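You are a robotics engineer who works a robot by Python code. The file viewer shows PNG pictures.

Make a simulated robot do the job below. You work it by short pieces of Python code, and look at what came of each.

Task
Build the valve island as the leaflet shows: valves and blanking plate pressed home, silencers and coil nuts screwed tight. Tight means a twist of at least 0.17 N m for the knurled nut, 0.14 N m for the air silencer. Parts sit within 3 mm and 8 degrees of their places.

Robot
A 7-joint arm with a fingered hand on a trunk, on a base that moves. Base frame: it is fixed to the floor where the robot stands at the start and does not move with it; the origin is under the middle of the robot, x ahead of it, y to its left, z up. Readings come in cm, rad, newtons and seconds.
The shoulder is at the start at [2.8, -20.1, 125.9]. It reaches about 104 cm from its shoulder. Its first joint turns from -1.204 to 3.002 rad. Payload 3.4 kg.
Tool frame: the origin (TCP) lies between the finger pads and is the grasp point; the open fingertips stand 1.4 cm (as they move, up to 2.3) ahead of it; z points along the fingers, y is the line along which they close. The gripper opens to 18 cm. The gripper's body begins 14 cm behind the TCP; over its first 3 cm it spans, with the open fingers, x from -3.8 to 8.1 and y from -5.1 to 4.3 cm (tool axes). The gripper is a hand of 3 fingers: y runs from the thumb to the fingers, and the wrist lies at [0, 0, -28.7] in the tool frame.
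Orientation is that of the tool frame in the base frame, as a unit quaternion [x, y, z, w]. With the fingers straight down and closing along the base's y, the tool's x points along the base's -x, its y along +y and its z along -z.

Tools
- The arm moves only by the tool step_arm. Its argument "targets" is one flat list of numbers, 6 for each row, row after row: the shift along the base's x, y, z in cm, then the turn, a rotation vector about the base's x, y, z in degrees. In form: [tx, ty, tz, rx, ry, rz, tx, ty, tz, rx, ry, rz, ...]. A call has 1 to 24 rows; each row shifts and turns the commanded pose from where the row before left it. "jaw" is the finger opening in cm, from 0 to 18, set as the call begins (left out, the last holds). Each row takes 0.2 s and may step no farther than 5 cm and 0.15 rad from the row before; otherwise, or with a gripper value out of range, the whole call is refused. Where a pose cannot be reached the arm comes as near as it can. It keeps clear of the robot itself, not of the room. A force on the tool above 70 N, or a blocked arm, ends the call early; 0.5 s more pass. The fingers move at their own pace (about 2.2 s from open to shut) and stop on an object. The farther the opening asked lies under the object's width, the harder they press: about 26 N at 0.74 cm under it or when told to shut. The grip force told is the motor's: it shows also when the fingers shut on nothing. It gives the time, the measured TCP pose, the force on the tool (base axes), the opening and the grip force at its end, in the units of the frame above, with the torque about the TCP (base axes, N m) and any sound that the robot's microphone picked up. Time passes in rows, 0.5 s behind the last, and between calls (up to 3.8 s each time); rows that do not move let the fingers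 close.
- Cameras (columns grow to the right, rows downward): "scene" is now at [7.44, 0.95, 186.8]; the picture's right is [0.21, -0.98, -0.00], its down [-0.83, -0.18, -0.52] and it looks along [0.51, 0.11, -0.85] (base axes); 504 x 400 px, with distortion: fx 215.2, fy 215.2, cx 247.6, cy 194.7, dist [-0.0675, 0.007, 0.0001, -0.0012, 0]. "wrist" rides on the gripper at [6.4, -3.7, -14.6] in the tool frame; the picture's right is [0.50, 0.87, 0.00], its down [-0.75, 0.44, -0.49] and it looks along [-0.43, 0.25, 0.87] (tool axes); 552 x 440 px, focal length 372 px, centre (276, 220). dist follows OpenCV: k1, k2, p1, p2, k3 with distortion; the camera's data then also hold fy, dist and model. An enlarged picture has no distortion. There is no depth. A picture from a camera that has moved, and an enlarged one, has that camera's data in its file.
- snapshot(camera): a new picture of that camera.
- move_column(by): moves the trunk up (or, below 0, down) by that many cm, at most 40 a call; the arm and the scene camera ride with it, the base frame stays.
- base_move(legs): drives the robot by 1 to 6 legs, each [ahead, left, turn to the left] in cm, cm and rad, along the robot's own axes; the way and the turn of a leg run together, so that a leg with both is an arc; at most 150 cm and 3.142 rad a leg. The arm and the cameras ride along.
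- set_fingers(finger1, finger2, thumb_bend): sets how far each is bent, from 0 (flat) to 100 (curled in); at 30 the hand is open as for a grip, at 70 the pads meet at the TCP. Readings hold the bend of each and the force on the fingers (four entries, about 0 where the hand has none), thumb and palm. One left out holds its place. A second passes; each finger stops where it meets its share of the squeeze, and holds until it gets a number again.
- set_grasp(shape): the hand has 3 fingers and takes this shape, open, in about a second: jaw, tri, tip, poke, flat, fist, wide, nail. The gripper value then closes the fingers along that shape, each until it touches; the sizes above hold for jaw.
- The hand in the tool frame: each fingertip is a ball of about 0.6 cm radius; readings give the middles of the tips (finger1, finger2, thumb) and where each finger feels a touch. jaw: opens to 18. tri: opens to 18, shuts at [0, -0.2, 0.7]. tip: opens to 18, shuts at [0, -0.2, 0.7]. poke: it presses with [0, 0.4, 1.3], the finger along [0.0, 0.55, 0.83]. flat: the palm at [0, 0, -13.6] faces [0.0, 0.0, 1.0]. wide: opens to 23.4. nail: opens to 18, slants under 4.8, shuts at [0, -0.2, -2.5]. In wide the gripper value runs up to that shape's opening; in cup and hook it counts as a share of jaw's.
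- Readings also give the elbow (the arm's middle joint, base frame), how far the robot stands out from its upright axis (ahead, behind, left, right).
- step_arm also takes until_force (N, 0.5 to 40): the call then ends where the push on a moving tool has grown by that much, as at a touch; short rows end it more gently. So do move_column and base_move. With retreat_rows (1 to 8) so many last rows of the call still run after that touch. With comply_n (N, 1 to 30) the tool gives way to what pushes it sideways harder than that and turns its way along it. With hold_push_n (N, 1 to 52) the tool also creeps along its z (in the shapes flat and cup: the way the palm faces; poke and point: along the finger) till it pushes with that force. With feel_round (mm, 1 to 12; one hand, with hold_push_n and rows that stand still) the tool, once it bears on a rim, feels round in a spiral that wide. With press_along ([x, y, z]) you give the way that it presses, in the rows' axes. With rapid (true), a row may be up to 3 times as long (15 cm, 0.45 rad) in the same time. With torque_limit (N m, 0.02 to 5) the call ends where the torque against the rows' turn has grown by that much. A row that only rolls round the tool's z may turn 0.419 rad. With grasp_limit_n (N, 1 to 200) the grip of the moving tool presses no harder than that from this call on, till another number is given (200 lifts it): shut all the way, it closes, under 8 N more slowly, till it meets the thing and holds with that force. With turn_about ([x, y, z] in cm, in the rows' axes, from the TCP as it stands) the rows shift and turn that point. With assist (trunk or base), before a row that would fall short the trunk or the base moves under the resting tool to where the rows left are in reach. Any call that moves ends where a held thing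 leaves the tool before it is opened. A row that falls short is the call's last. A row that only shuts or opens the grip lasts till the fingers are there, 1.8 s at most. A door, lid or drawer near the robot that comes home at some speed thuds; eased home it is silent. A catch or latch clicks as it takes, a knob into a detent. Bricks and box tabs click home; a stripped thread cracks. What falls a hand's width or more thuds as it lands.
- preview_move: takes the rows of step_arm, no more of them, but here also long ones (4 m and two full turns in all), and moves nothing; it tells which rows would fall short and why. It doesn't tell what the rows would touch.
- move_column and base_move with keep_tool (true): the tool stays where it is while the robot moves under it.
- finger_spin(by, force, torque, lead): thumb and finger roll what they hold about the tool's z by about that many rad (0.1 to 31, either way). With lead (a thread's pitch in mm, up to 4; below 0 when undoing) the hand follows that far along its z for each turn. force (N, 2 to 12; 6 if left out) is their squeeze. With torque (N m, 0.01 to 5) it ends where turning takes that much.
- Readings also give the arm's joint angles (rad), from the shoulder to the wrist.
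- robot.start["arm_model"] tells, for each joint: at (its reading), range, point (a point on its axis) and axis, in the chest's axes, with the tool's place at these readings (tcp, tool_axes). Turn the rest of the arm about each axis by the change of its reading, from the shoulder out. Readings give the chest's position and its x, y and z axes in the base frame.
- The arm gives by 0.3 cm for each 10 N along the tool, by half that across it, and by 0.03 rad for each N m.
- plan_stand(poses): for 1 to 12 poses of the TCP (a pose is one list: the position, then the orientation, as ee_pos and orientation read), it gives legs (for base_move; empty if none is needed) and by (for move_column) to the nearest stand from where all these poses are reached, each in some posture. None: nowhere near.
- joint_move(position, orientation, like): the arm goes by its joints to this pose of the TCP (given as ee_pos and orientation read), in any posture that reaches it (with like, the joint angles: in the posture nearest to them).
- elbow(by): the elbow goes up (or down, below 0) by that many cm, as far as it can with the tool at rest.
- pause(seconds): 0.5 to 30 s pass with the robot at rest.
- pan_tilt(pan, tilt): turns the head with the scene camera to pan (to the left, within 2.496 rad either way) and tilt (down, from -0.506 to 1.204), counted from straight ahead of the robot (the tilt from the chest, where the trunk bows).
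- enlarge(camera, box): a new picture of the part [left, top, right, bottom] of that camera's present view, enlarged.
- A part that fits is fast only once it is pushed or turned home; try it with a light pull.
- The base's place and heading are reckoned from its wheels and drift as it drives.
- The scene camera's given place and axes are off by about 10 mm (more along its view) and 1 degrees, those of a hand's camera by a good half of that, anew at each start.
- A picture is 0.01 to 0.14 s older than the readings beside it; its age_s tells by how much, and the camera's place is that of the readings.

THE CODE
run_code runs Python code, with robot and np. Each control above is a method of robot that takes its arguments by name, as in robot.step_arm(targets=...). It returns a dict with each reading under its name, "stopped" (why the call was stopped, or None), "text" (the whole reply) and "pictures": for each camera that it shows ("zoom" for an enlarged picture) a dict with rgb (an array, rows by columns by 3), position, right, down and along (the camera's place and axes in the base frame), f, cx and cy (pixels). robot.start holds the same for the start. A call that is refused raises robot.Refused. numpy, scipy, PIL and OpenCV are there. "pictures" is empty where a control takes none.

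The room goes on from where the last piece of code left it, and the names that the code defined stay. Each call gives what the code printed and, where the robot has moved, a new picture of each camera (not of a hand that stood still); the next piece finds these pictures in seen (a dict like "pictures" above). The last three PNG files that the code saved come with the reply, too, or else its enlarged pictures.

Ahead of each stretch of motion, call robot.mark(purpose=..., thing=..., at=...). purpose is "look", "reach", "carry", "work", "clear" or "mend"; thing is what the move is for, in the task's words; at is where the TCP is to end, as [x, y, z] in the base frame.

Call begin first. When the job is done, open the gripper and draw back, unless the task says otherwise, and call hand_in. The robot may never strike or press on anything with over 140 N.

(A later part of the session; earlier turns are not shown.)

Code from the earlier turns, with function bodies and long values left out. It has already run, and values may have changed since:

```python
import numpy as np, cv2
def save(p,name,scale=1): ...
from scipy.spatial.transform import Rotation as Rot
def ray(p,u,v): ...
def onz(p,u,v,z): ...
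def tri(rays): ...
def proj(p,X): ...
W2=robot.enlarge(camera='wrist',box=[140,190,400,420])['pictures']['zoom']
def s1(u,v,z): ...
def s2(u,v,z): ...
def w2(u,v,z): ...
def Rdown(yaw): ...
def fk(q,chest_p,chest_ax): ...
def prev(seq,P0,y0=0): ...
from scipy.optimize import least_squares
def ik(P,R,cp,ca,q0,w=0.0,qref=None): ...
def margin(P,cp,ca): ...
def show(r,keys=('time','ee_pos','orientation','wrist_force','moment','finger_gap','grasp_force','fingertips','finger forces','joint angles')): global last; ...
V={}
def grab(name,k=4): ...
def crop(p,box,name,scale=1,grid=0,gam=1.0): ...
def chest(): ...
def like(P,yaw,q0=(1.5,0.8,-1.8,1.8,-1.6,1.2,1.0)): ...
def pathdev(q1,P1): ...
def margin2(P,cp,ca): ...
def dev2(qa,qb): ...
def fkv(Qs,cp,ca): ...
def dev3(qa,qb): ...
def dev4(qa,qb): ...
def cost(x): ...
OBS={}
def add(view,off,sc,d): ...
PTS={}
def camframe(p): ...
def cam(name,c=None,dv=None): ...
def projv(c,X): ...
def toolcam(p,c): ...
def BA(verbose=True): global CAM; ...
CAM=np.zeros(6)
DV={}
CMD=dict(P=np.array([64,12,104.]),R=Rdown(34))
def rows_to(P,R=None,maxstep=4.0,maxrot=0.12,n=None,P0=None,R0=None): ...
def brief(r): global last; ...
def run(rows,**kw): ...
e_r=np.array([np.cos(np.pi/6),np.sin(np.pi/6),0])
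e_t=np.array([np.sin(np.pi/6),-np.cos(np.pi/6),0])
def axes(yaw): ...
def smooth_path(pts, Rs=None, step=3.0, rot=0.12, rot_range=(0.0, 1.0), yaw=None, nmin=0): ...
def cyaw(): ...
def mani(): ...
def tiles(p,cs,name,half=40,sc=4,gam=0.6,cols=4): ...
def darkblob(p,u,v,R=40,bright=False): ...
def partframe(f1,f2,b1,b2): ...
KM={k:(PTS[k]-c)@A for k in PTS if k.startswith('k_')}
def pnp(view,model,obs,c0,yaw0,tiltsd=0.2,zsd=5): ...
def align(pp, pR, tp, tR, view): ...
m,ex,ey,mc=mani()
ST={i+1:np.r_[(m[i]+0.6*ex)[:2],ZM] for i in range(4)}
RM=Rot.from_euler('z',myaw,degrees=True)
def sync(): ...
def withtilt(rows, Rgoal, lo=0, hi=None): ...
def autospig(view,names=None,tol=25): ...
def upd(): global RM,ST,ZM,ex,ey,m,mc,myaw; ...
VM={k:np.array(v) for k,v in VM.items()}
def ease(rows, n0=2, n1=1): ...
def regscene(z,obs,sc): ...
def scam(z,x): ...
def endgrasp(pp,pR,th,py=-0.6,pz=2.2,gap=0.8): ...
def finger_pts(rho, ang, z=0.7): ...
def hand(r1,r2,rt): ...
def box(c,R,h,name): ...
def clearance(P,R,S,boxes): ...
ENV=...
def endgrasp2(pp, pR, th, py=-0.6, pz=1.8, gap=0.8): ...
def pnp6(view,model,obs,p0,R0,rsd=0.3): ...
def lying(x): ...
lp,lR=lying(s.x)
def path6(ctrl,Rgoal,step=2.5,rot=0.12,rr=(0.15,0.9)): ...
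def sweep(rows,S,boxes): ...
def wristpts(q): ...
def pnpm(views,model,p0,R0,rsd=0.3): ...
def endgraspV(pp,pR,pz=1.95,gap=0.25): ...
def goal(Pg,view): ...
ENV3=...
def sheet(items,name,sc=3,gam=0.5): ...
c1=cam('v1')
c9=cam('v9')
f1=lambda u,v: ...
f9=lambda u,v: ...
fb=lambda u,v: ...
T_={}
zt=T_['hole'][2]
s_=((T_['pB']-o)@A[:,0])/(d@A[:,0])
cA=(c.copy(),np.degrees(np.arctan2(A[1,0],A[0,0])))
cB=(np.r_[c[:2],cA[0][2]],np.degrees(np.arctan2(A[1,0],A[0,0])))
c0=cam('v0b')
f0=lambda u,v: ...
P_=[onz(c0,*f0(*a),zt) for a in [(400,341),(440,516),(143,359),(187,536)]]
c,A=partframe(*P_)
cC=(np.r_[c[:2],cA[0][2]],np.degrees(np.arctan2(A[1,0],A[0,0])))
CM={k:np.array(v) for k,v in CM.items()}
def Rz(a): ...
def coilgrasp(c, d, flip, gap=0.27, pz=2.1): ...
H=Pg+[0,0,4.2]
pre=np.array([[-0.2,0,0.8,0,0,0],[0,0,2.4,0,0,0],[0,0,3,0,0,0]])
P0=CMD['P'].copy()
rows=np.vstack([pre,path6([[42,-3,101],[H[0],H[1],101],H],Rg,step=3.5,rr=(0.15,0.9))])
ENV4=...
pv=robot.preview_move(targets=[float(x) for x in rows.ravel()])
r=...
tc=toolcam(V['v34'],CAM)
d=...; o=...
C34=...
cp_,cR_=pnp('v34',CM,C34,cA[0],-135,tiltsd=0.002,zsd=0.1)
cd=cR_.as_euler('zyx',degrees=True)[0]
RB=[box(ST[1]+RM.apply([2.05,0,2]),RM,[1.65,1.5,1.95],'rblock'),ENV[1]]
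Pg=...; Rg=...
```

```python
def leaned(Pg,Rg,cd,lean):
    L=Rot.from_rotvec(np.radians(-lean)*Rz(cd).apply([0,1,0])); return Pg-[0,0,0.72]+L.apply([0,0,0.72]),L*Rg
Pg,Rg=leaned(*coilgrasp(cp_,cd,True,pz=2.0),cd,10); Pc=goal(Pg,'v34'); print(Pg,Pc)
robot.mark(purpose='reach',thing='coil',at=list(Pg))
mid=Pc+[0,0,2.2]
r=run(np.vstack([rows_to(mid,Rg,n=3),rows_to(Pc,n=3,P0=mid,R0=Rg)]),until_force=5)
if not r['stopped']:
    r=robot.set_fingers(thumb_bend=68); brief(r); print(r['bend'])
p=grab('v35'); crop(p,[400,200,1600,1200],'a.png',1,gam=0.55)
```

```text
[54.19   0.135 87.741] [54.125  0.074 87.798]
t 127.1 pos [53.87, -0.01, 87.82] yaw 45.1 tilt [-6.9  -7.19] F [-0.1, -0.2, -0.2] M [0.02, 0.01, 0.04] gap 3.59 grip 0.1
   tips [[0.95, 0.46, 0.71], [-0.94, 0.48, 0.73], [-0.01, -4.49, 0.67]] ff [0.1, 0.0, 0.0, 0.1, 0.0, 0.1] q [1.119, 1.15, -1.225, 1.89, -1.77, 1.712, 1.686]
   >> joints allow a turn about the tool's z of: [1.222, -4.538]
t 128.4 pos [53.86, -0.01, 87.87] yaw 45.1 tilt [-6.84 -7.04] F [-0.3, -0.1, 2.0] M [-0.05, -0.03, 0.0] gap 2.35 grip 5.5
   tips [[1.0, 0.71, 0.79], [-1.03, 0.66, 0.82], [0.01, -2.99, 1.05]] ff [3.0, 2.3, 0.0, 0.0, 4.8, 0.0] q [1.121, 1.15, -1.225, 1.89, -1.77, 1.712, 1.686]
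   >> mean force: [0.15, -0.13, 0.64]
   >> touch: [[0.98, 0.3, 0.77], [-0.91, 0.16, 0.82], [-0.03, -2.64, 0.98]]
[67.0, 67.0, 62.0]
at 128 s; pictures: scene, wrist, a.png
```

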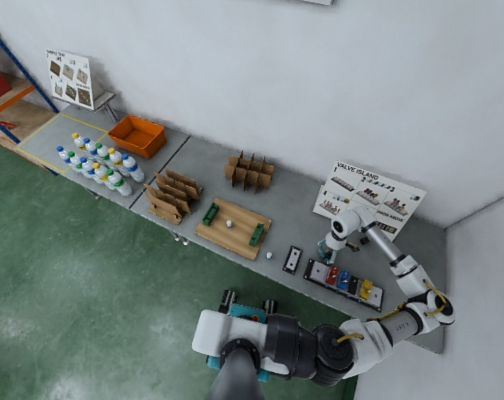

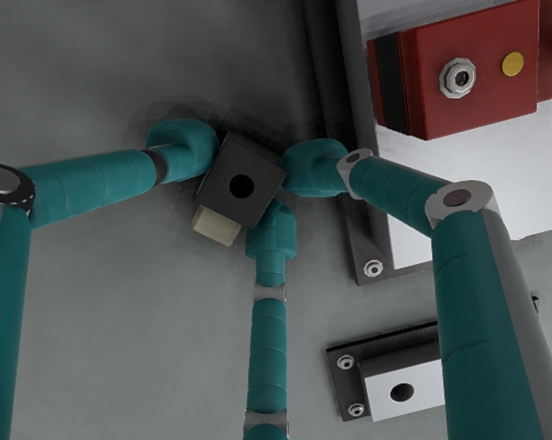

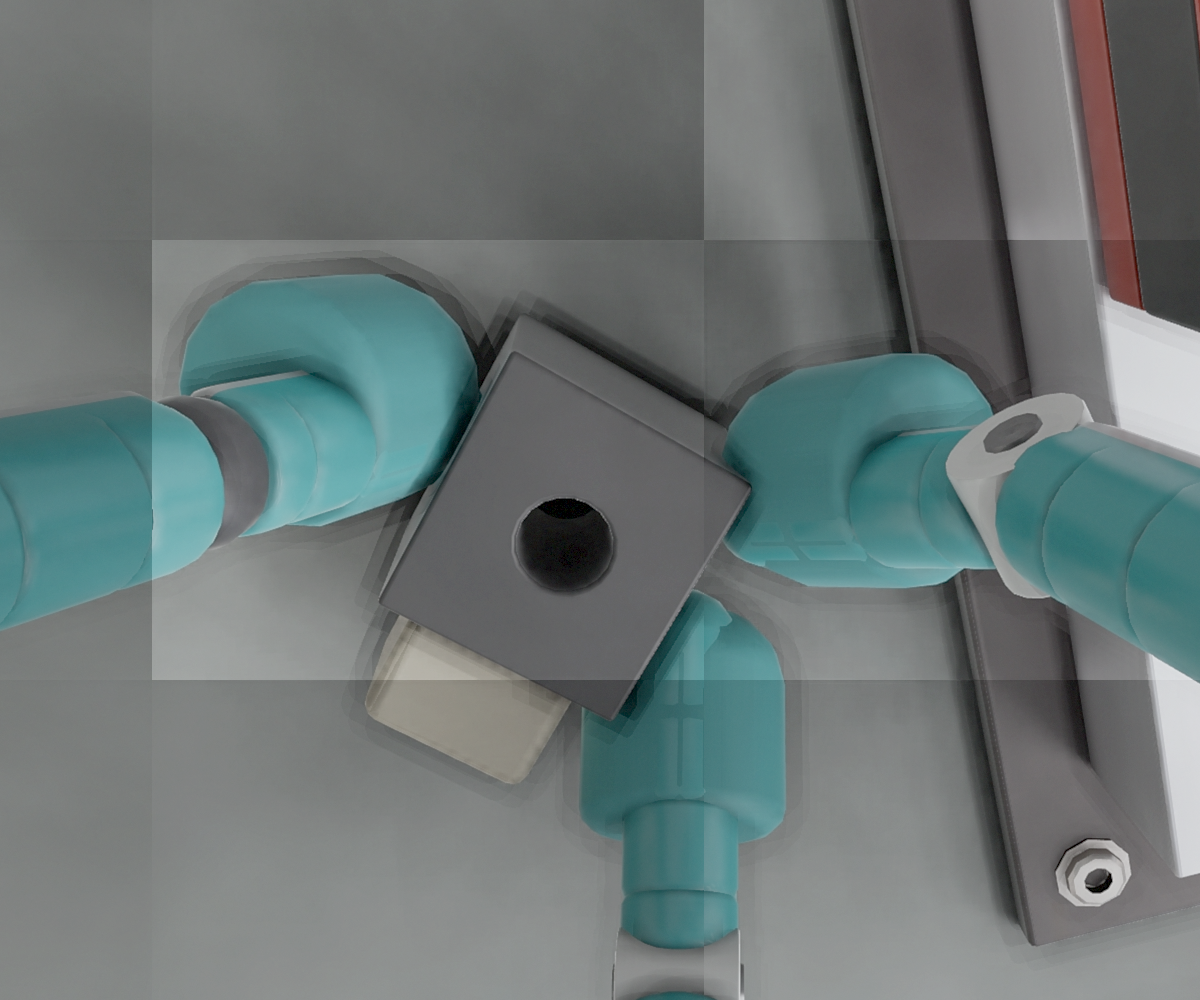

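```python
r=robot.set_fingers(thumb_bend=78); brief(r); print(r['bend'])
p=grab('v35'); crop(p,[400,200,1600,1200],'a.png',1,gam=0.55)
```

```text
t 129.4 pos [53.85, 0.0, 87.85] yaw 45.1 tilt [-6.84 -7.04] F [0.3, 1.1, 1.1] M [-0.01, 0.02, 0.02] gap 2.22 grip 10.8
   tips [[1.02, 0.55, 0.72], [-0.89, 0.64, 0.78], [0.04, -2.94, 1.0]] ff [5.6, 5.4, 0.0, 0.0, 10.4, 0.1] q [1.119, 1.15, -1.225, 1.89, -1.77, 1.712, 1.686]
   >> mean force: [-0.17, 0.11, 1.08]
   >> touch: [[0.98, 0.2, 0.73], [-0.95, 0.24, 0.8], [0.01, -2.64, 1.0]]
[68.0, 68.0, 62.0]
at 129 s; pictures: scene, wrist, a.png
```

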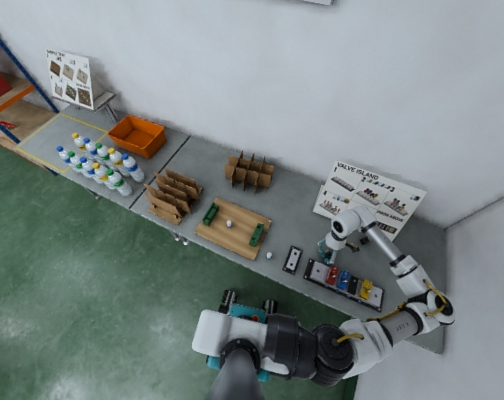

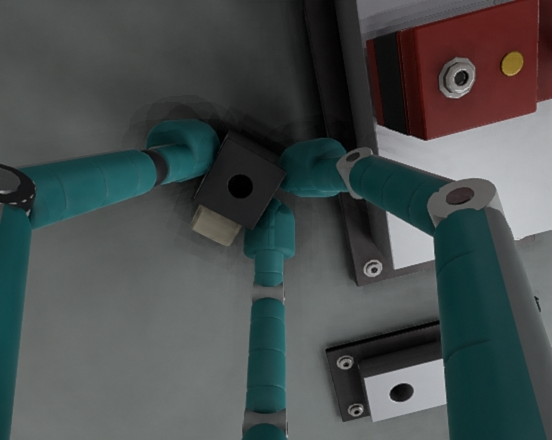

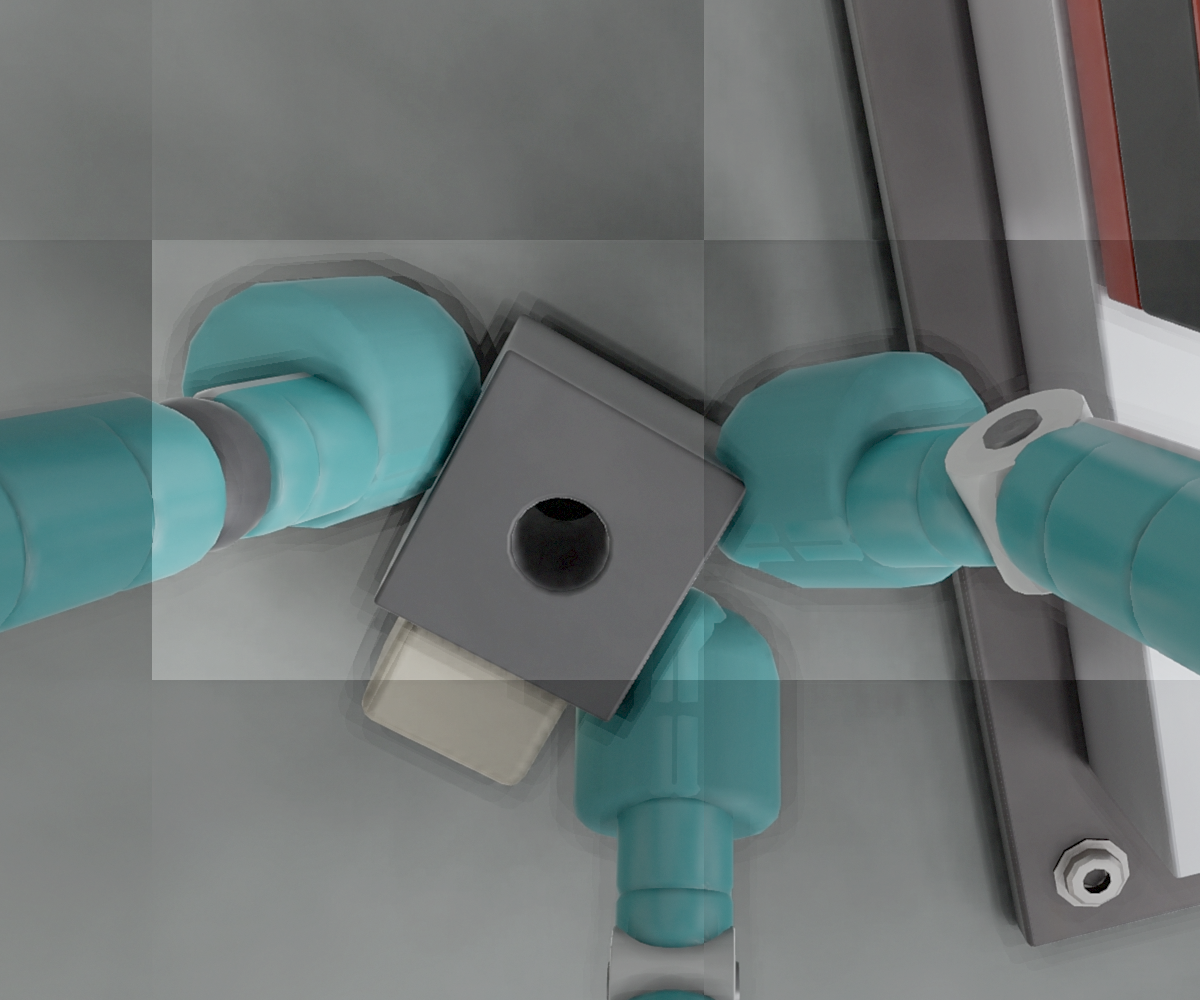

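```python
def STEM(i): return ST[i]-1.2*ex+[0,0,6.88]
C35={k:(400+u,200+v) for k,(u,v) in {'b2':(510,350),'b1':(747,486),'f2':(374,602),'f1':(610,721),'hole':(559,544),'0b2':(522,315)}.items()}
cp_,cR_=pnp6('v35',CM,C35,cp_,Rz(cd))
Pn,Rn=align(cp_,cR_,STEM(1)+[0,0,0.9],RM,'v35'); print(Pn)
rows=ease(path6([[54.6,0.4,104],[Pn[0]+1,Pn[1]+1,106],Pn],Rn,step=3.0,rot=0.145,rr=(0.2,0.95)),2,2); print(len(rows))
def heldpts(view,pp,pR,ptsm):
    Rt=Rot.from_quat(V[view]['Q']); return [(Rt.inv().apply(pp+pR.apply(a)-V[view]['P']),0.05,'held') for a in ptsm]
cpts=[[x,y,z] for x in(-2.9,-1.5,0,1.5) for y in (-1.4,0,1.4) for z in (0,3)]
print(sweep(rows,hand(1.1,1.1,3)+heldpts('v35',cp_,cR_,cpts),ENV4))
pv=robot.preview_move(targets=[float(x) for x in rows.ravel()]); print(pv['text'])
if 'every row' in pv['text']:
    robot.mark(purpose='carry',thing='coil',at=list(Pn))
    r=run(rows)
    p=grab('v36'); crop(p,[0,0,2208,1500],'a.png',0.7,gam=0.6); crop(p,[400,200,1600,1200],'b.png',1,gam=0.55)
```

```text
pose [54.974 -0.674 85.026] rot from guess [ 0.891  0.346 -0.877] res [-1.1  0.2  1.1 -0.8  0.8  0.6 -2.5 -0.1  1.5  0.2  0.1  0.1] sd [0.021 0.02  0.054] [0.38  0.422 0.244]
[44.741 -4.3   99.086]
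21
{'manifold': (3.71, 'f1', 2), 'blank': (8.86, 'f2', 20), 'holder': (10.57, 'f2', 2), 'yellow': (10.2, 'f2', 20), 'bstem': (2.4, 'f2', 20), 'bblock': (4.18, 'held', 20), 'rstem': (0.67, 'held', 20), 'rblock': (1.46, 'f1', 2)}
every row is in reach
fingertips at the last pose, as now bent (base frame): [[45.8, -4.9, 98.6], [43.9, -4.9, 98.1], [44.9, -1.4, 98.1]]
t 134.2 pos [44.66, -4.19, 99.3] yaw 178.9 tilt [10.28  1.05] F [0.8, -0.3, -0.7] M [-0.03, 0.0, 0.01] gap 2.21 grip 10.0
   tips [[0.89, 0.58, 0.67], [-0.89, 0.64, 0.78], [-0.05, -3.05, 1.0]] ff [5.4, 5.1, 0.0, 0.0, 10.4, 0.1] q [1.211, 1.726, -1.124, 2.419, -1.621, 1.447, -0.644]
   >> touch: [[0.88, 0.2, 0.71], [-0.93, 0.2, 0.79], [-0.03, -2.61, 0.98]]
   >> joints allow a turn about the tool's z of: [3.665, -2.269]
at 134 s; pictures: scene, wrist, a.png, b.png
```

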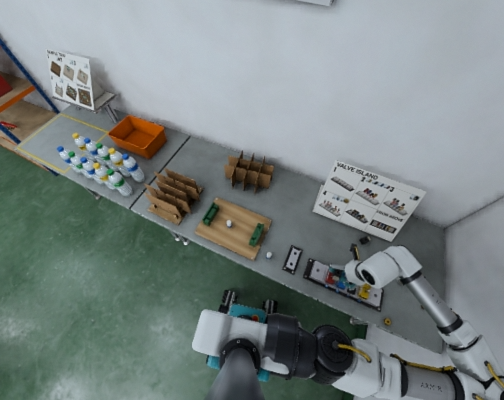

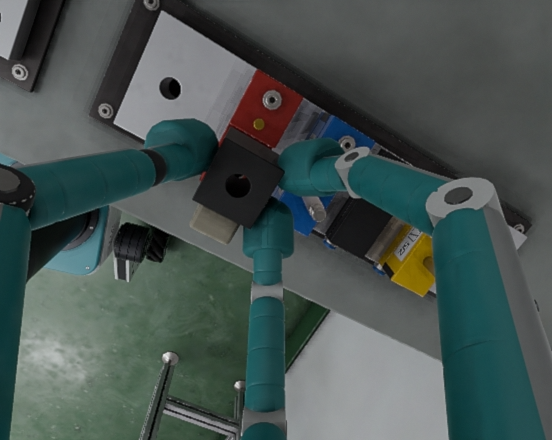

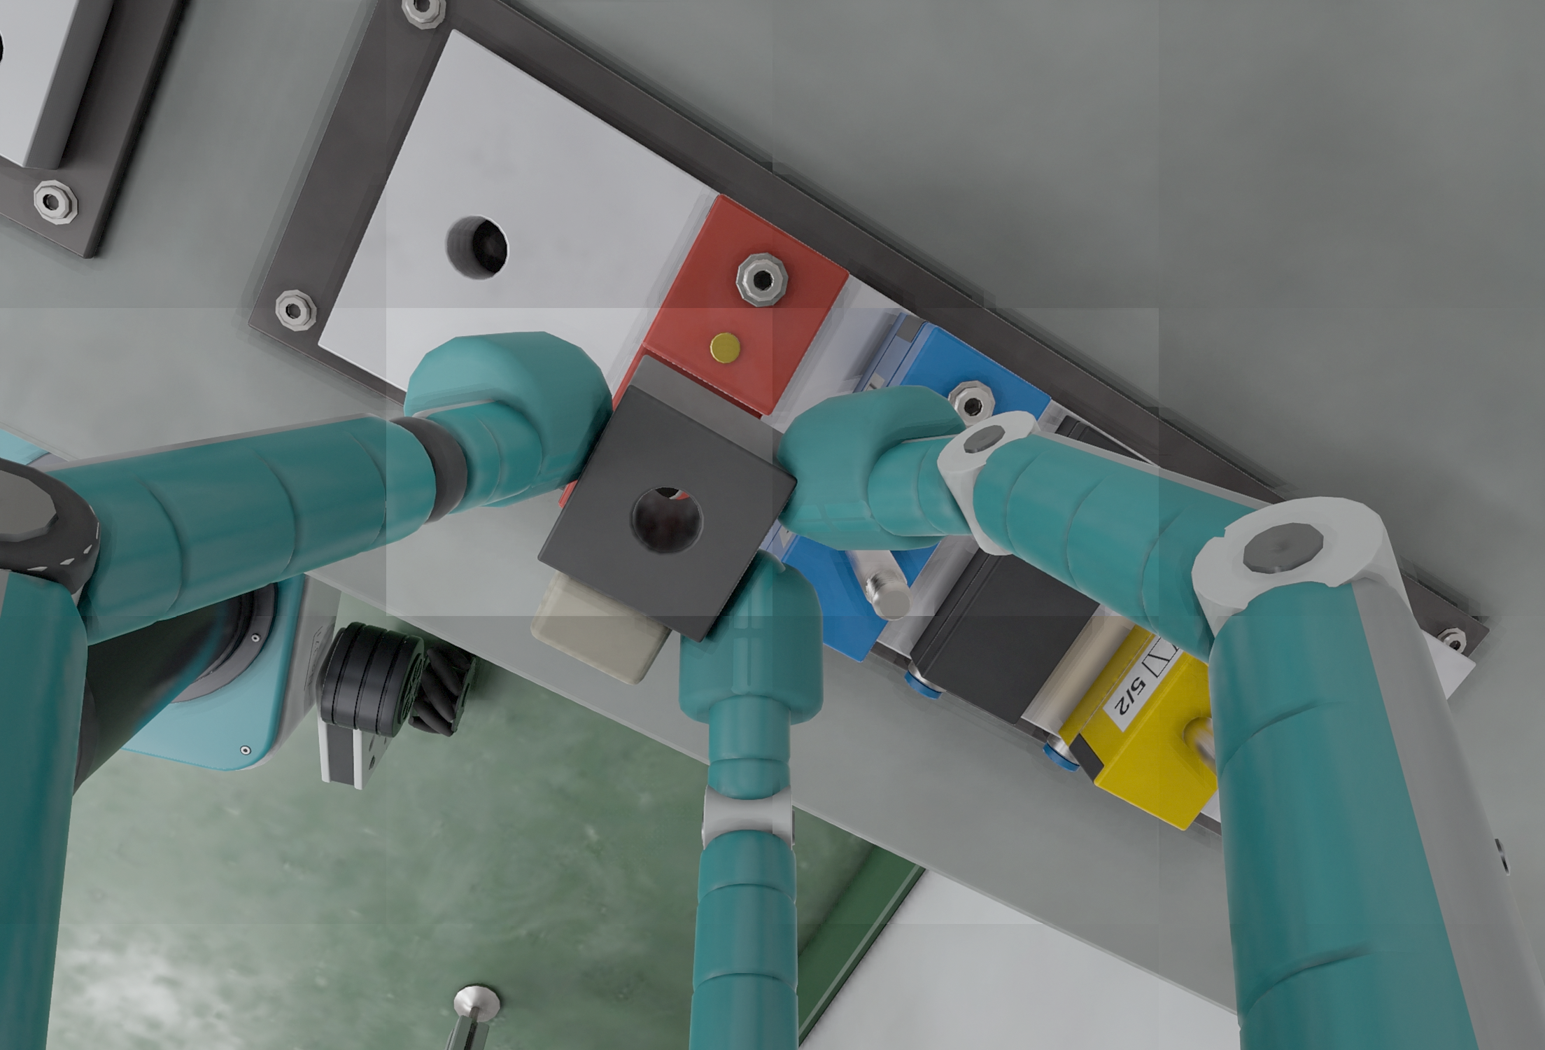

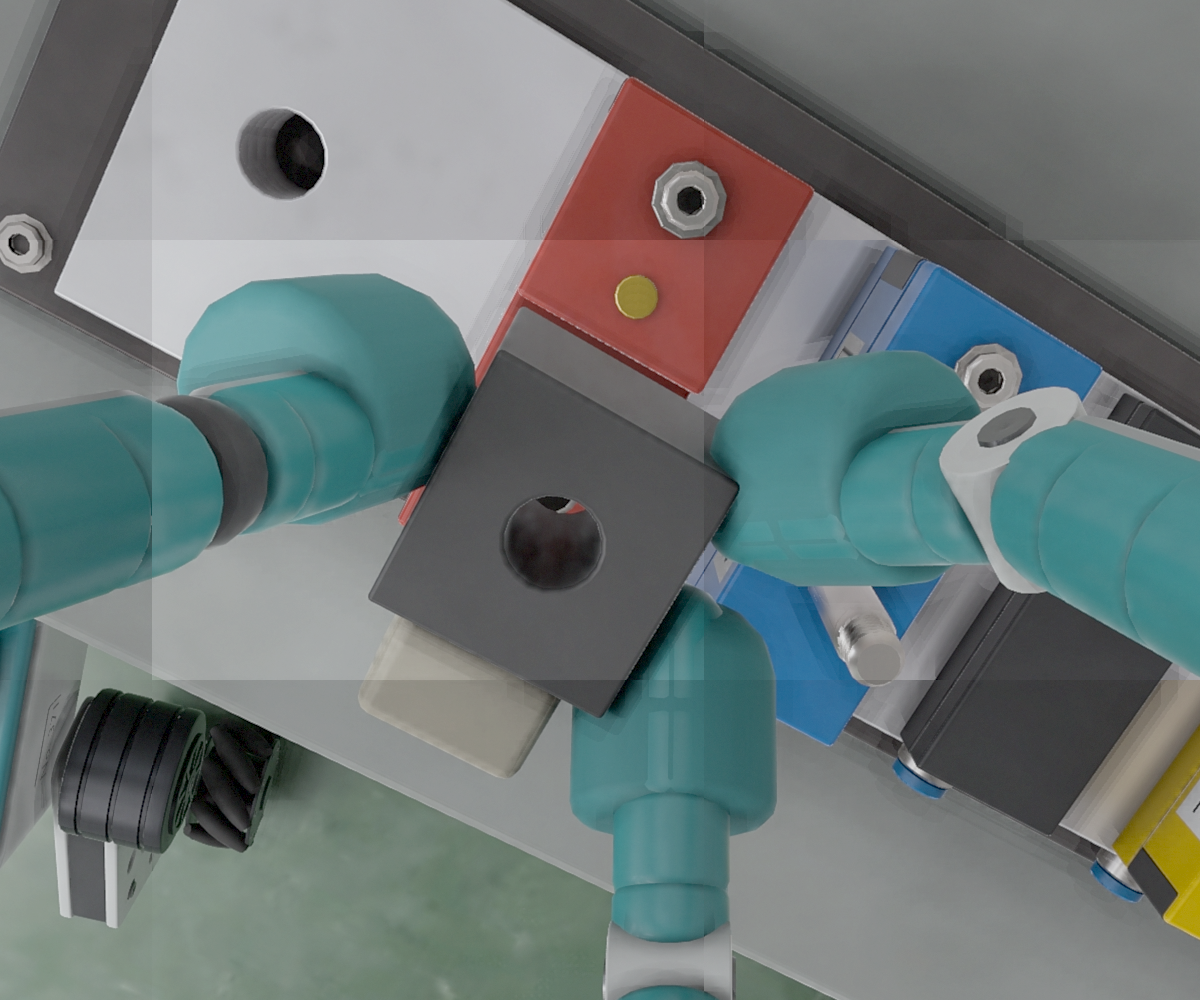

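```python
def seat():
    for nm,i in (('R',1),('B',2),('Y',4)):
        for k,v in VM.items(): PTS[nm+k]=ST[i]+[0,0,0.1]+RM.apply(v)
    for k in KM: PTS['K'+k]=ST[3]+[0,0,0.1]+RM.apply(KM[k])
seat()
def locate(view,obs):
    X=np.array([PTS[k] for k in obs]); uv=np.array(list(obs.values()))
    f=lambda x:np.r_[(projv(cam(view,CAM,x),X)-uv).ravel()/2.0,x/np.array([.003]*3+[.1]*3)]
    s=least_squares(f,np.zeros(6)); DV[view]=s.x; print('dv',np.round(s.x[:3]*1000,1),s.x[3:],'res',dict(zip(obs,np.round(s.fun[:-6].reshape(-1,2)*2,1).tolist())))
def pts(d,off=(0,0),sc=1): return {k:(off[0]+u/sc,off[1]+v/sc) for k,(u,v) in d.items()}
locate('v36',{**pts(dict(Rscrew=(690,201),Rbtn=(636,297),Bstem=(876,656),Bscrew=(990,380),holeL=(282,153),Rb2=(629,76),Rb1=(815,191),cLF=(54,294),Bf1=(833,746)),(400,200)),**pts(dict(cLB=(453,29)),sc=0.7)})
C36=pts({'b2':(500,349),'b1':(741,487),'f2':(368,597),'f1':(601,718),'hole':(553,541),'0b2':(521,306)},(400,200))
cp_,cR_=pnp6('v36',CM,C36,STEM(1)+[0,0,.9],RM); print(STEM(1))
```

```text
dv [-0.8 -0.8 -2.3] [ 0.005 -0.015 -0.036] res {'Rscrew': [0.5, -1.9], 'Rbtn': [0.4, -1.1], 'Bstem': [1.3, 5.3], 'Bscrew': [-2.8, -1.1], 'holeL': [0.3, 0.8], 'Rb2': [1.8, -1.0], 'Rb1': [0.1, -1.4], 'cLF': [1.8, -1.1], 'Bf1': [-2.9, -0.6], 'cLB': [-1.0, 1.7]}
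pose [44.622 -3.045 96.412] rot from guess [-0.407 -2.324 -0.323] res [ 1.  -0.1 -0.  -1.7 -0.1  1.2 -1.3 -0.6 -0.2  1.3  0.6 -0.2] sd [0.021 0.019 0.054] [0.403 0.399 0.241]
[44.192 -3.054 95.431]
at 134 s; pictures: none, as the robot has not moved
```

```python
Pn,Rn=align(cp_,cR_,STEM(1)+[0,0,0.25],RM,'v36'); print(Pn)
robot.mark(purpose='carry',thing='coil',at=[Pn[0],Pn[1],Pn[2]-4.2])
r=run(rows_to(Pn,Rn,n=3))
p=grab('v37'); crop(p,[400,200,1600,1200],'b.png',1,gam=0.55)
def track(v_from,v_to,obs,predict=None,R=26,S=70):
    # template-match features from one view into the next
    A=cv2.cvtColor(V[v_from]['rgb'],cv2.COLOR_RGB2GRAY).astype(np.float32); B=cv2.cvtColor(V[v_to]['rgb'],cv2.COLOR_RGB2GRAY).astype(np.float32); out={}
    for k,(u,v) in obs.items():
        pu,pv=(u,v) if predict is None else np.array([u,v])+projv(cam(v_to),PTS[k])[0]-projv(cam(v_from),PTS[k])[0]
        T_=cv2.getRectSubPix(A,(2*R+1,2*R+1),(float(u),float(v))); Sx=cv2.getRectSubPix(B,(2*(R+S)+1,2*(R+S)+1),(float(pu),float(pv)))
        M=cv2.matchTemplate(Sx,T_,cv2.TM_CCOEFF_NORMED); j,i=np.unravel_index(M.argmax(),M.shape)
        if M.max()>0.8 and 0<i<2*S and 0<j<2*S:
            dx=(M[j,i-1]-M[j,i+1])/(2*(M[j,i-1]-2*M[j,i]+M[j,i+1])); dy=(M[j-1,i]-M[j+1,i])/(2*(M[j-1,i]-2*M[j,i]+M[j+1,i]))
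            out[k]=(pu+i-S+dx,pv+j-S+dy)
    return out
F36={**pts(dict(Rscrew=(690,201),Rbtn=(636,297),Bstem=(876,656),Bscrew=(990,380),holeL=(282,153),Rb2=(629,76),Rb1=(815,191),cLF=(54,294),Bf1=(833,746)),(400,200)),**pts(dict(cLB=(453,29)),sc=0.7)}
F37=track('v36','v37',F36,True,S=30); locate('v37',F37)
C37=track('v36','v37',C36,S=20); print({k:np.round(np.array(C37[k])-C36[k],1) for k in C37})
cp_,cR_=pnp6('v37',CM,C37,STEM(1)+[0,0,.25],RM); print(STEM(1))
```

```text
[44.433 -4.329 98.342]
t 135.6 pos [44.34, -4.38, 98.34] yaw 178.8 tilt [8.13 1.06] F [0.3, -0.8, -1.0] M [-0.04, -0.03, -0.01] gap 2.21 grip 10.3
   tips [[0.89, 0.58, 0.67], [-0.89, 0.64, 0.78], [-0.05, -3.05, 1.0]] ff [5.4, 5.0, 0.0, 0.0, 10.3, 0.0] q [1.194, 1.71, -1.136, 2.4, -1.613, 1.452, -0.653]
   >> touch: [[0.88, 0.2, 0.63], [-0.94, 0.21, 0.77], [0.02, -2.58, 1.04]]
   >> joints allow a turn about the tool's z of: [3.665, -2.269]
dv [ 0.8  0.8 -0.1] [ 0.032 -0.046  0.038] res {'Rscrew': [0.8, -1.8], 'Rbtn': [1.3, -0.4], 'holeL': [-2.1, 1.9], 'Rb2': [0.2, 0.6], 'Rb1': [-0.2, 1.0], 'cLF': [0.1, -1.2]}
{'b2': array([0.7, 0.7]), 'b1': array([-0., -0.]), 'f2': array([ 0.1, -0. ]), 'f1': array([ 0. , -0.1]), 'hole': array([0.8, 1.1]), '0b2': array([1.1, 1.1])}
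pose [44.218 -3.052 95.457] rot from guess [-0.315 -0.034 -0.208] res [ 0.8 -0.3  0.1 -1.1  0.5  1.3 -1.2 -0.3 -0.7  0.5  0.4 -0.2] sd [0.023 0.019 0.053] [0.401 0.399 0.245]
[44.192 -3.054 95.431]
at 136 s; pictures: scene, wrist, b.png
```

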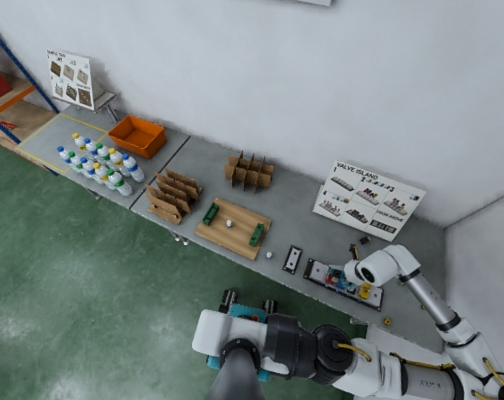

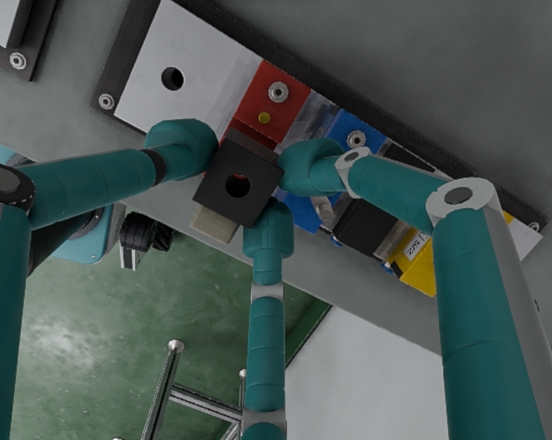

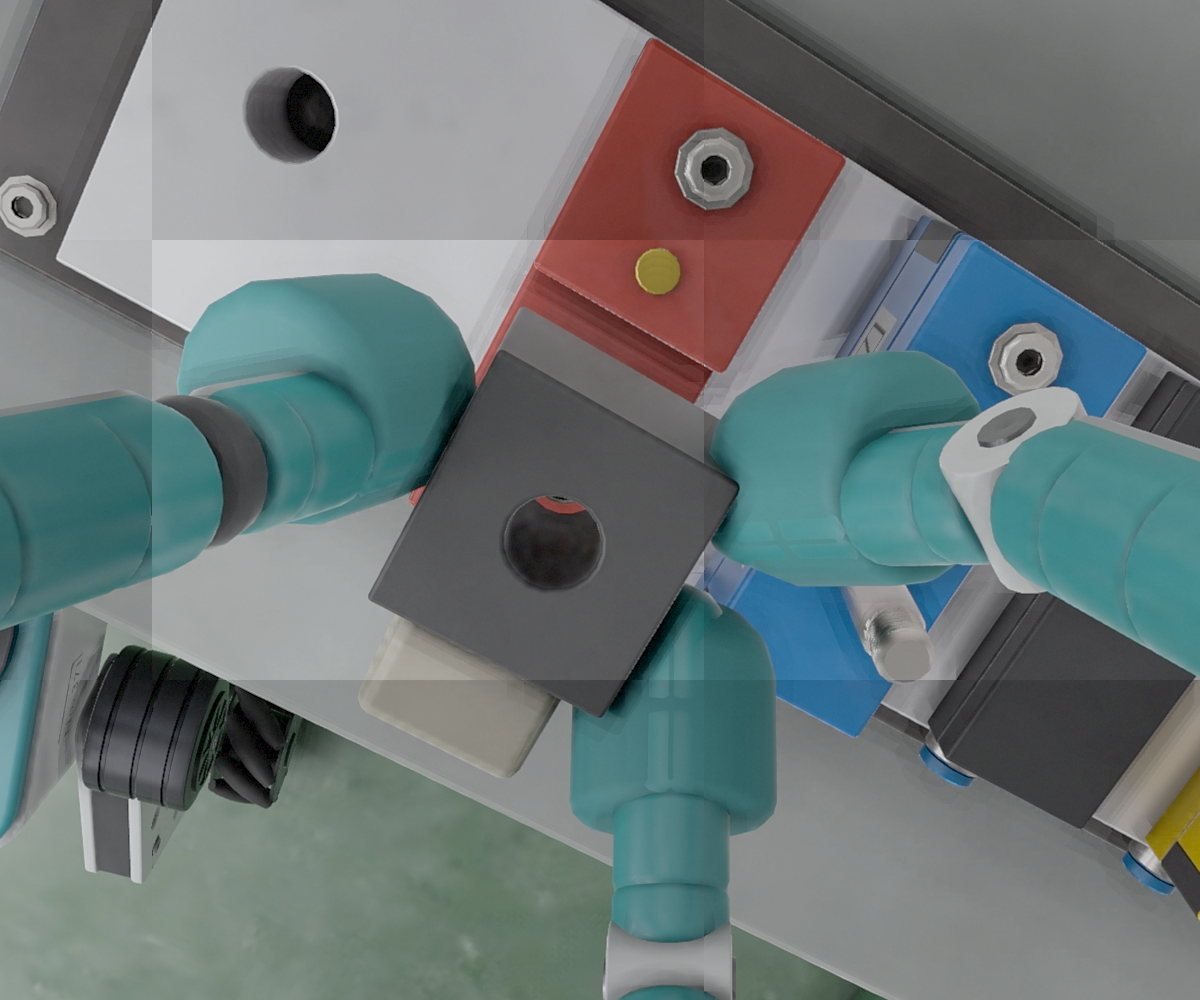

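```python
rows=np.array([[0,0,-0.3,0,0,0]]*2+[[0,0,-0.5,0,0,0]]*6+[[0,0,-0.2,0,0,0]]*4)
r=run(rows,until_force=4)
p=grab('v38'); crop(p,[400,0,1700,1200],'b.png',1,gam=0.55)
```

```text
t 138.6 pos [44.36, -4.37, 94.28] yaw 178.8 tilt [8.13 1.06] F [-1.0, -0.8, 1.7] M [0.01, 0.02, 0.02] gap 2.21 grip 10.8
   tips [[0.89, 0.58, 0.67], [-0.89, 0.64, 0.78], [-0.05, -3.05, 1.0]] ff [5.6, 5.2, 0.0, 0.0, 10.3, 0.0] q [1.124, 1.702, -1.201, 2.395, -1.709, 1.358, -0.639]
   >> touch: [[0.87, 0.24, 0.74], [-0.82, 0.18, 0.82], [-0.04, -2.62, 1.03]]
   >> joints allow a turn about the tool's z of: [3.665, -2.269]
   >> stopped in row 12: the force on the tool changed by as much as was asked; the commanded pose now lies on the row's line, as far along as the tool got
   stopped: stopped in row 12: the force on the tool changed by as much as was asked; the commanded pose now lies on the row's line, as far along as the tool got
at 139 s; pictures: scene, wrist, b.png
```

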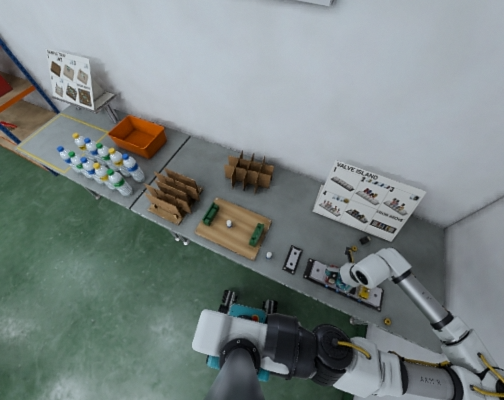

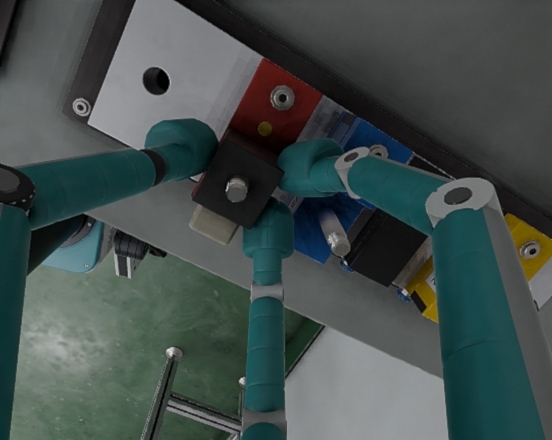

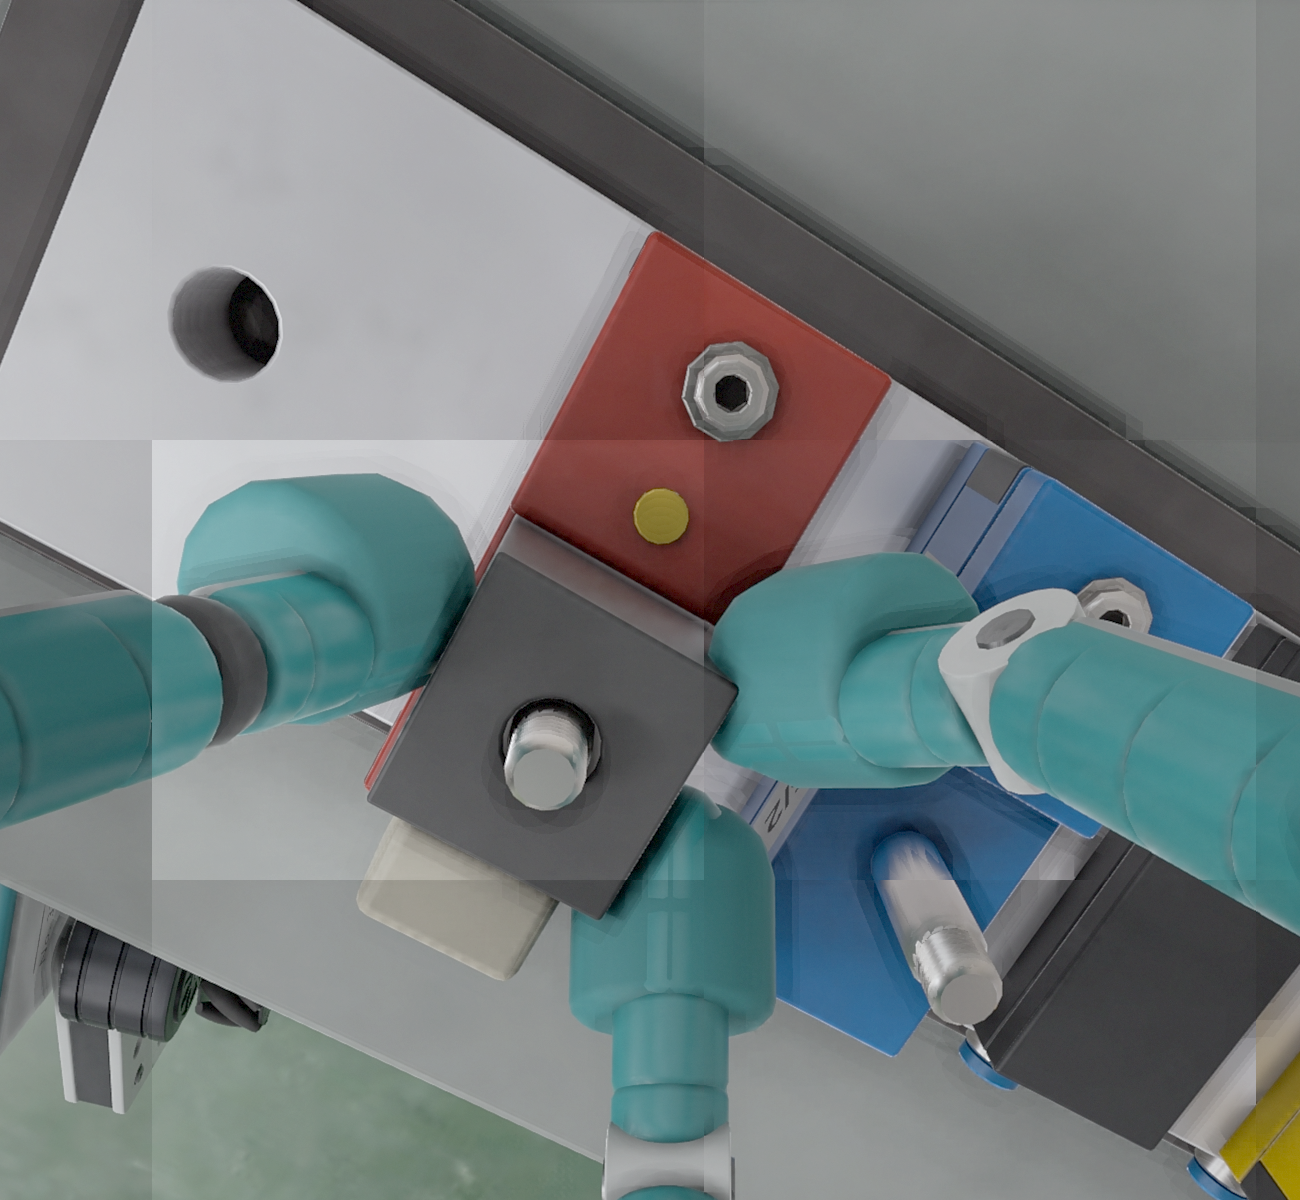

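```python
def release_coil(away):
    r=robot.set_fingers(thumb_bend=53); brief(r); sync()
    r=run([list(0.55*np.array(away))+[0,0,0],[0,0,0.05,0,0,0]])
    sync()
robot.mark(purpose='clear',thing='coil',at=[44.3,-4.9,98])
release_coil(-ey)
Pg,Rg=coilgrasp(cB[0],cB[1],False,pz=2.05); H=Pg+[0,0,4.0]
pre=np.array([[0,0,1.2,0,0,0],[0,0,2.6,0,0,0]]); P0=CMD['P'].copy(); CMD['P']=P0+pre[:,:3].sum(0)
rows=np.vstack([pre,path6([[44.3,-4.9,102],[H[0],H[1],102],H],Rg,step=3.8,rr=(0.1,0.9))]); CMD['P']=P0
print(len(rows),sweep(rows,hand(1.1,1.1,4.5),ENV4))
pv=robot.preview_move(targets=[float(x) for x in rows.ravel()]); print(pv['text'])
if 'every row' in pv['text']:
    robot.mark(purpose='reach',thing='coil',at=list(H))
    r=run(rows)
    if r['stopped']:
        sync(); r=run(path6([[44.3,-4.9,103],[H[0],H[1],102],H],Rg,step=3.8,rr=(0.15,0.9)))
    p=grab('v39'); crop(p,[0,0,2208,1500],'a.png',0.7,gam=0.6)
```

```text
t 139.7 pos [44.38, -4.42, 94.29] yaw 178.8 tilt [8.13 1.06] F [-0.1, -2.9, 0.8] M [-0.04, -0.02, 0.01] gap 4.2 grip 1.0
   tips [[1.01, 0.5, 0.74], [-0.89, 0.48, 0.78], [0.01, -5.05, 0.96]] ff [1.2, 1.8, 0.0, 0.0, 0.0, 0.1] q [1.124, 1.7, -1.199, 2.395, -1.71, 1.36, -0.635]
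   >> mean force: [-0.25, -1.47, 0.47]
   >> touch: [[1.01, 0.04, 0.86], [-0.98, -0.04, 0.79], -]
t 140.7 pos [44.53, -4.68, 94.36] yaw 178.8 tilt [8.13 1.06] F [0.4, -0.6, -0.2] M [0.01, 0.0, 0.0] gap 3.83 grip 0.1
   tips [[0.99, 0.44, 0.78], [-1.02, 0.6, 0.71], [0.02, -4.69, 0.82]] ff [0.0, 0.0, 0.1, 0.0, 0.0, 0.1] q [1.121, 1.712, -1.201, 2.389, -1.707, 1.349, -0.651]
   >> joints allow a turn about the tool's z of: [3.665, -2.269]
   >> stopped in row 2: the held thing left the tool; the commanded pose is now the measured one
   stopped: stopped in row 2: the held thing left the tool; the commanded pose is now the measured one
11 {'manifold': (9.33, 'f2', 2), 'blank': (8.63, 'f2', 3), 'holder': (17.27, 'th', 2), 'yellow': (7.29, 'f2', 4), 'bstem': (2.59, 'f2', 2), 'bblock': (5.3, 'f2', 2), 'rstem': (3.88, 'f2', 2), 'rblock': (5.73, 'f2', 2)}
every row is in reach
fingertips at the last pose, as now bent (base frame): [[68.4, -18.3, 91.1], [67.0, -16.9, 91.1], [71.7, -14.2, 91.0]]
t 143.5 pos [68.21, -17.42, 91.64] yaw 131.8 tilt [-0.06  0.15] F [0.4, -0.5, -1.0] M [-0.05, 0.0, 0.02] gap 3.59 grip 0.0
   tips [[0.99, 0.44, 0.78], [-0.92, 0.66, 0.8], [-0.03, -4.46, 0.66]] ff [0.0, 0.0, 0.1, 0.1, 0.1, 0.1] q [1.121, 1.281, -1.08, 1.372, -1.71, 1.571, -0.482]
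   >> joints allow a turn about the tool's z of: [3.491, -2.443]
at 144 s; pictures: scene, wrist, a.png
```

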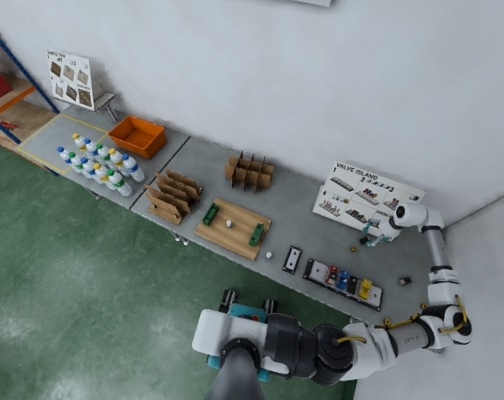

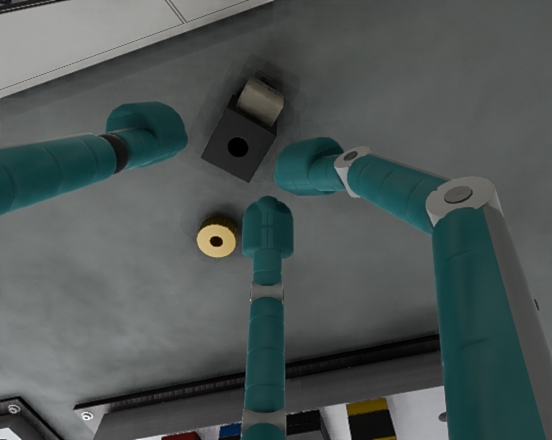

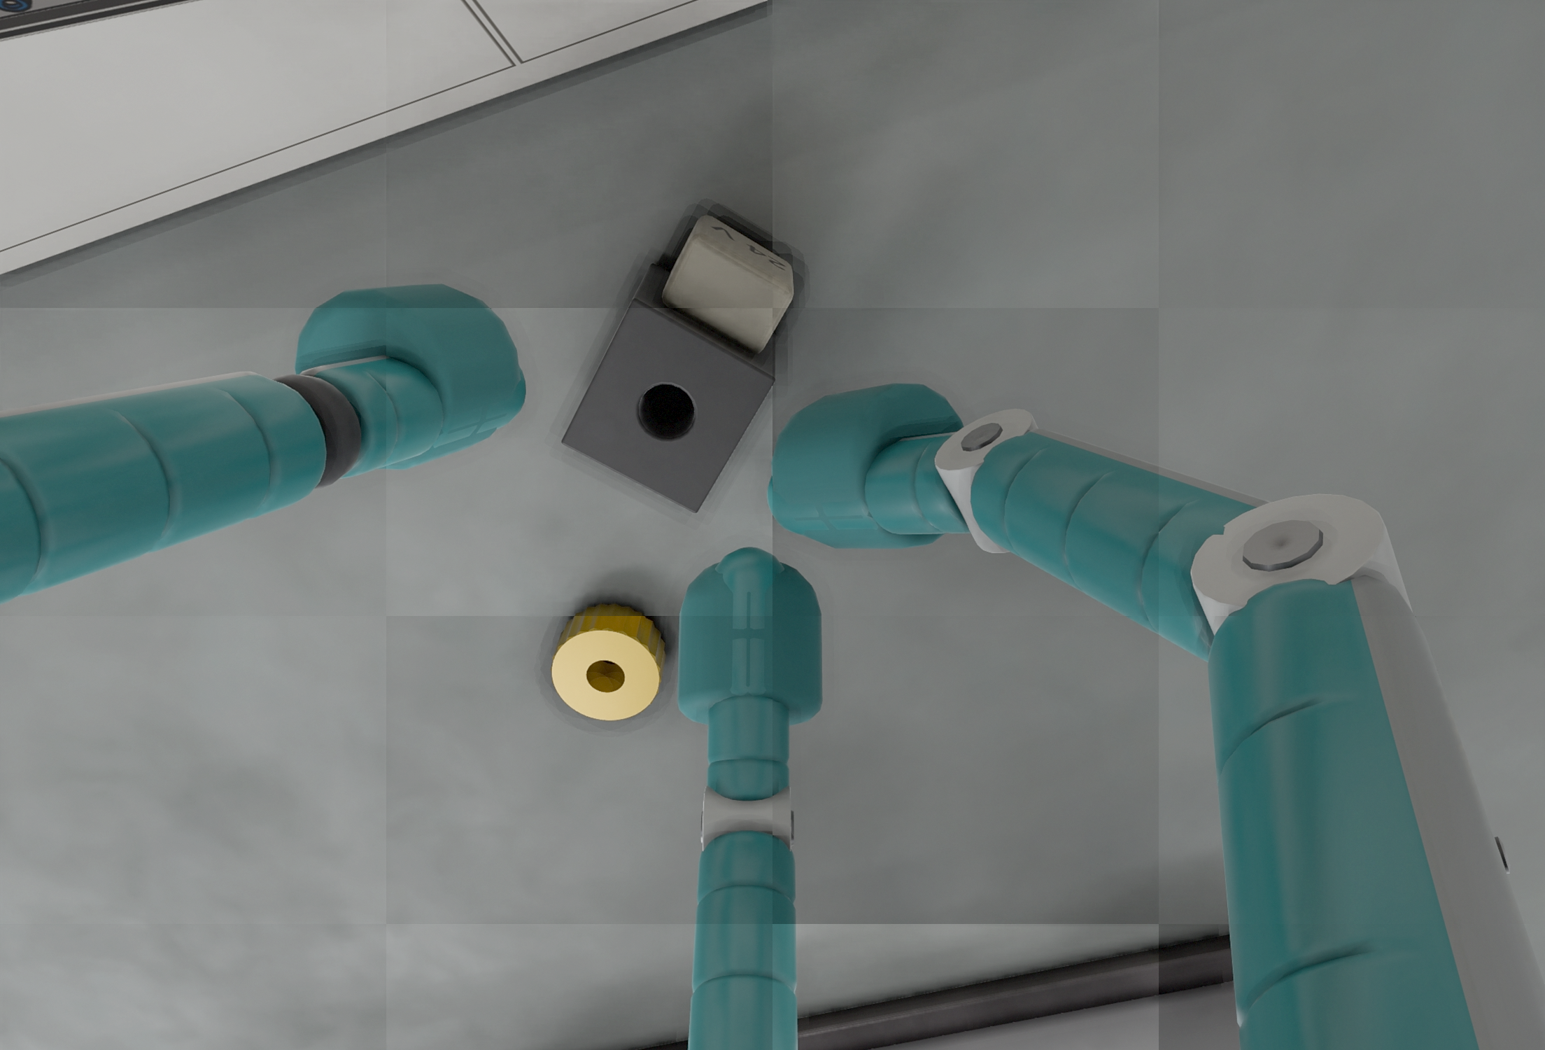

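```python
C39=pts({'f1':(635,300),'f2':(775,378),'b1':(561,441),'b2':(697,513),'hole':(666,411),'0f1':(653,263)},sc=0.7)
cp_,cR_=pnp('v39',CM,C39,cB[0],131.5,tiltsd=0.002,zsd=0.1); cd=cR_.as_euler('zyx',degrees=True)[0]
Pg,Rg=coilgrasp(cp_,cd,False,pz=2.05); Pc=goal(Pg,'v39'); print(Pg,Pc)
robot.mark(purpose='reach',thing='coil',at=list(Pg))
mid=Pc+[0,0,2.2]
r=run(np.vstack([rows_to(mid,Rg,n=2),rows_to(Pc,n=3,P0=mid,R0=Rg)]),until_force=5)
if not r['stopped']:
    r=robot.set_fingers(thumb_bend=78); brief(r); print(r['bend'])
p=grab('v40'); crop(p,[400,200,1600,1200],'a.png',1,gam=0.55)
OBS['v39']=pts(dict(nutA=(605,676),coilB=(666,411)),sc=0.7)
```

```text
pose [ 69.53  -16.055  84.972] tilt about x,y [-0.003 -0.005] yaw 131.70 res [-0.7 -2.2  0.1  1.   1.3  2.1 -1.8 -0.8  1.1  0.1 -0.  -0. ] sd [0.018 0.015 0.06 ] [0.112 0.111 0.251]
[ 68.302 -17.149  87.742] [ 68.331 -16.916  87.869]
t 145.6 pos [68.23, -16.95, 87.8] yaw 131.8 tilt [-0.12  0.3 ] F [0.2, 0.3, -0.2] M [0.04, -0.04, 0.04] gap 3.59 grip 0.0
   tips [[0.99, 0.44, 0.78], [-0.92, 0.66, 0.8], [-0.03, -4.46, 0.66]] ff [0.0, 0.0, 0.1, 0.1, 0.0, 0.0] q [1.063, 1.262, -1.1, 1.354, -1.716, 1.496, -0.48]
   >> joints allow a turn about the tool's z of: [3.491, -2.443]
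t 146.9 pos [68.22, -16.95, 87.81] yaw 131.8 tilt [-0.12  0.3 ] F [0.1, -0.5, 0.7] M [-0.02, -0.01, 0.03] gap 2.2 grip 11.5
   tips [[0.91, 0.8, 0.76], [-0.96, 0.68, 0.86], [0.0, -2.84, 0.58]] ff [6.2, 5.8, 0.1, 0.0, 11.6, 0.0] q [1.063, 1.264, -1.1, 1.354, -1.717, 1.496, -0.48]
   >> mean force: [0.16, -0.12, 0.37]
   >> touch: [[0.93, 0.42, 0.83], [-1.04, 0.28, 0.69], [-0.05, -2.42, 0.62]]
[68.0, 67.0, 59.0]
at 147 s; pictures: scene, wrist, a.png
```

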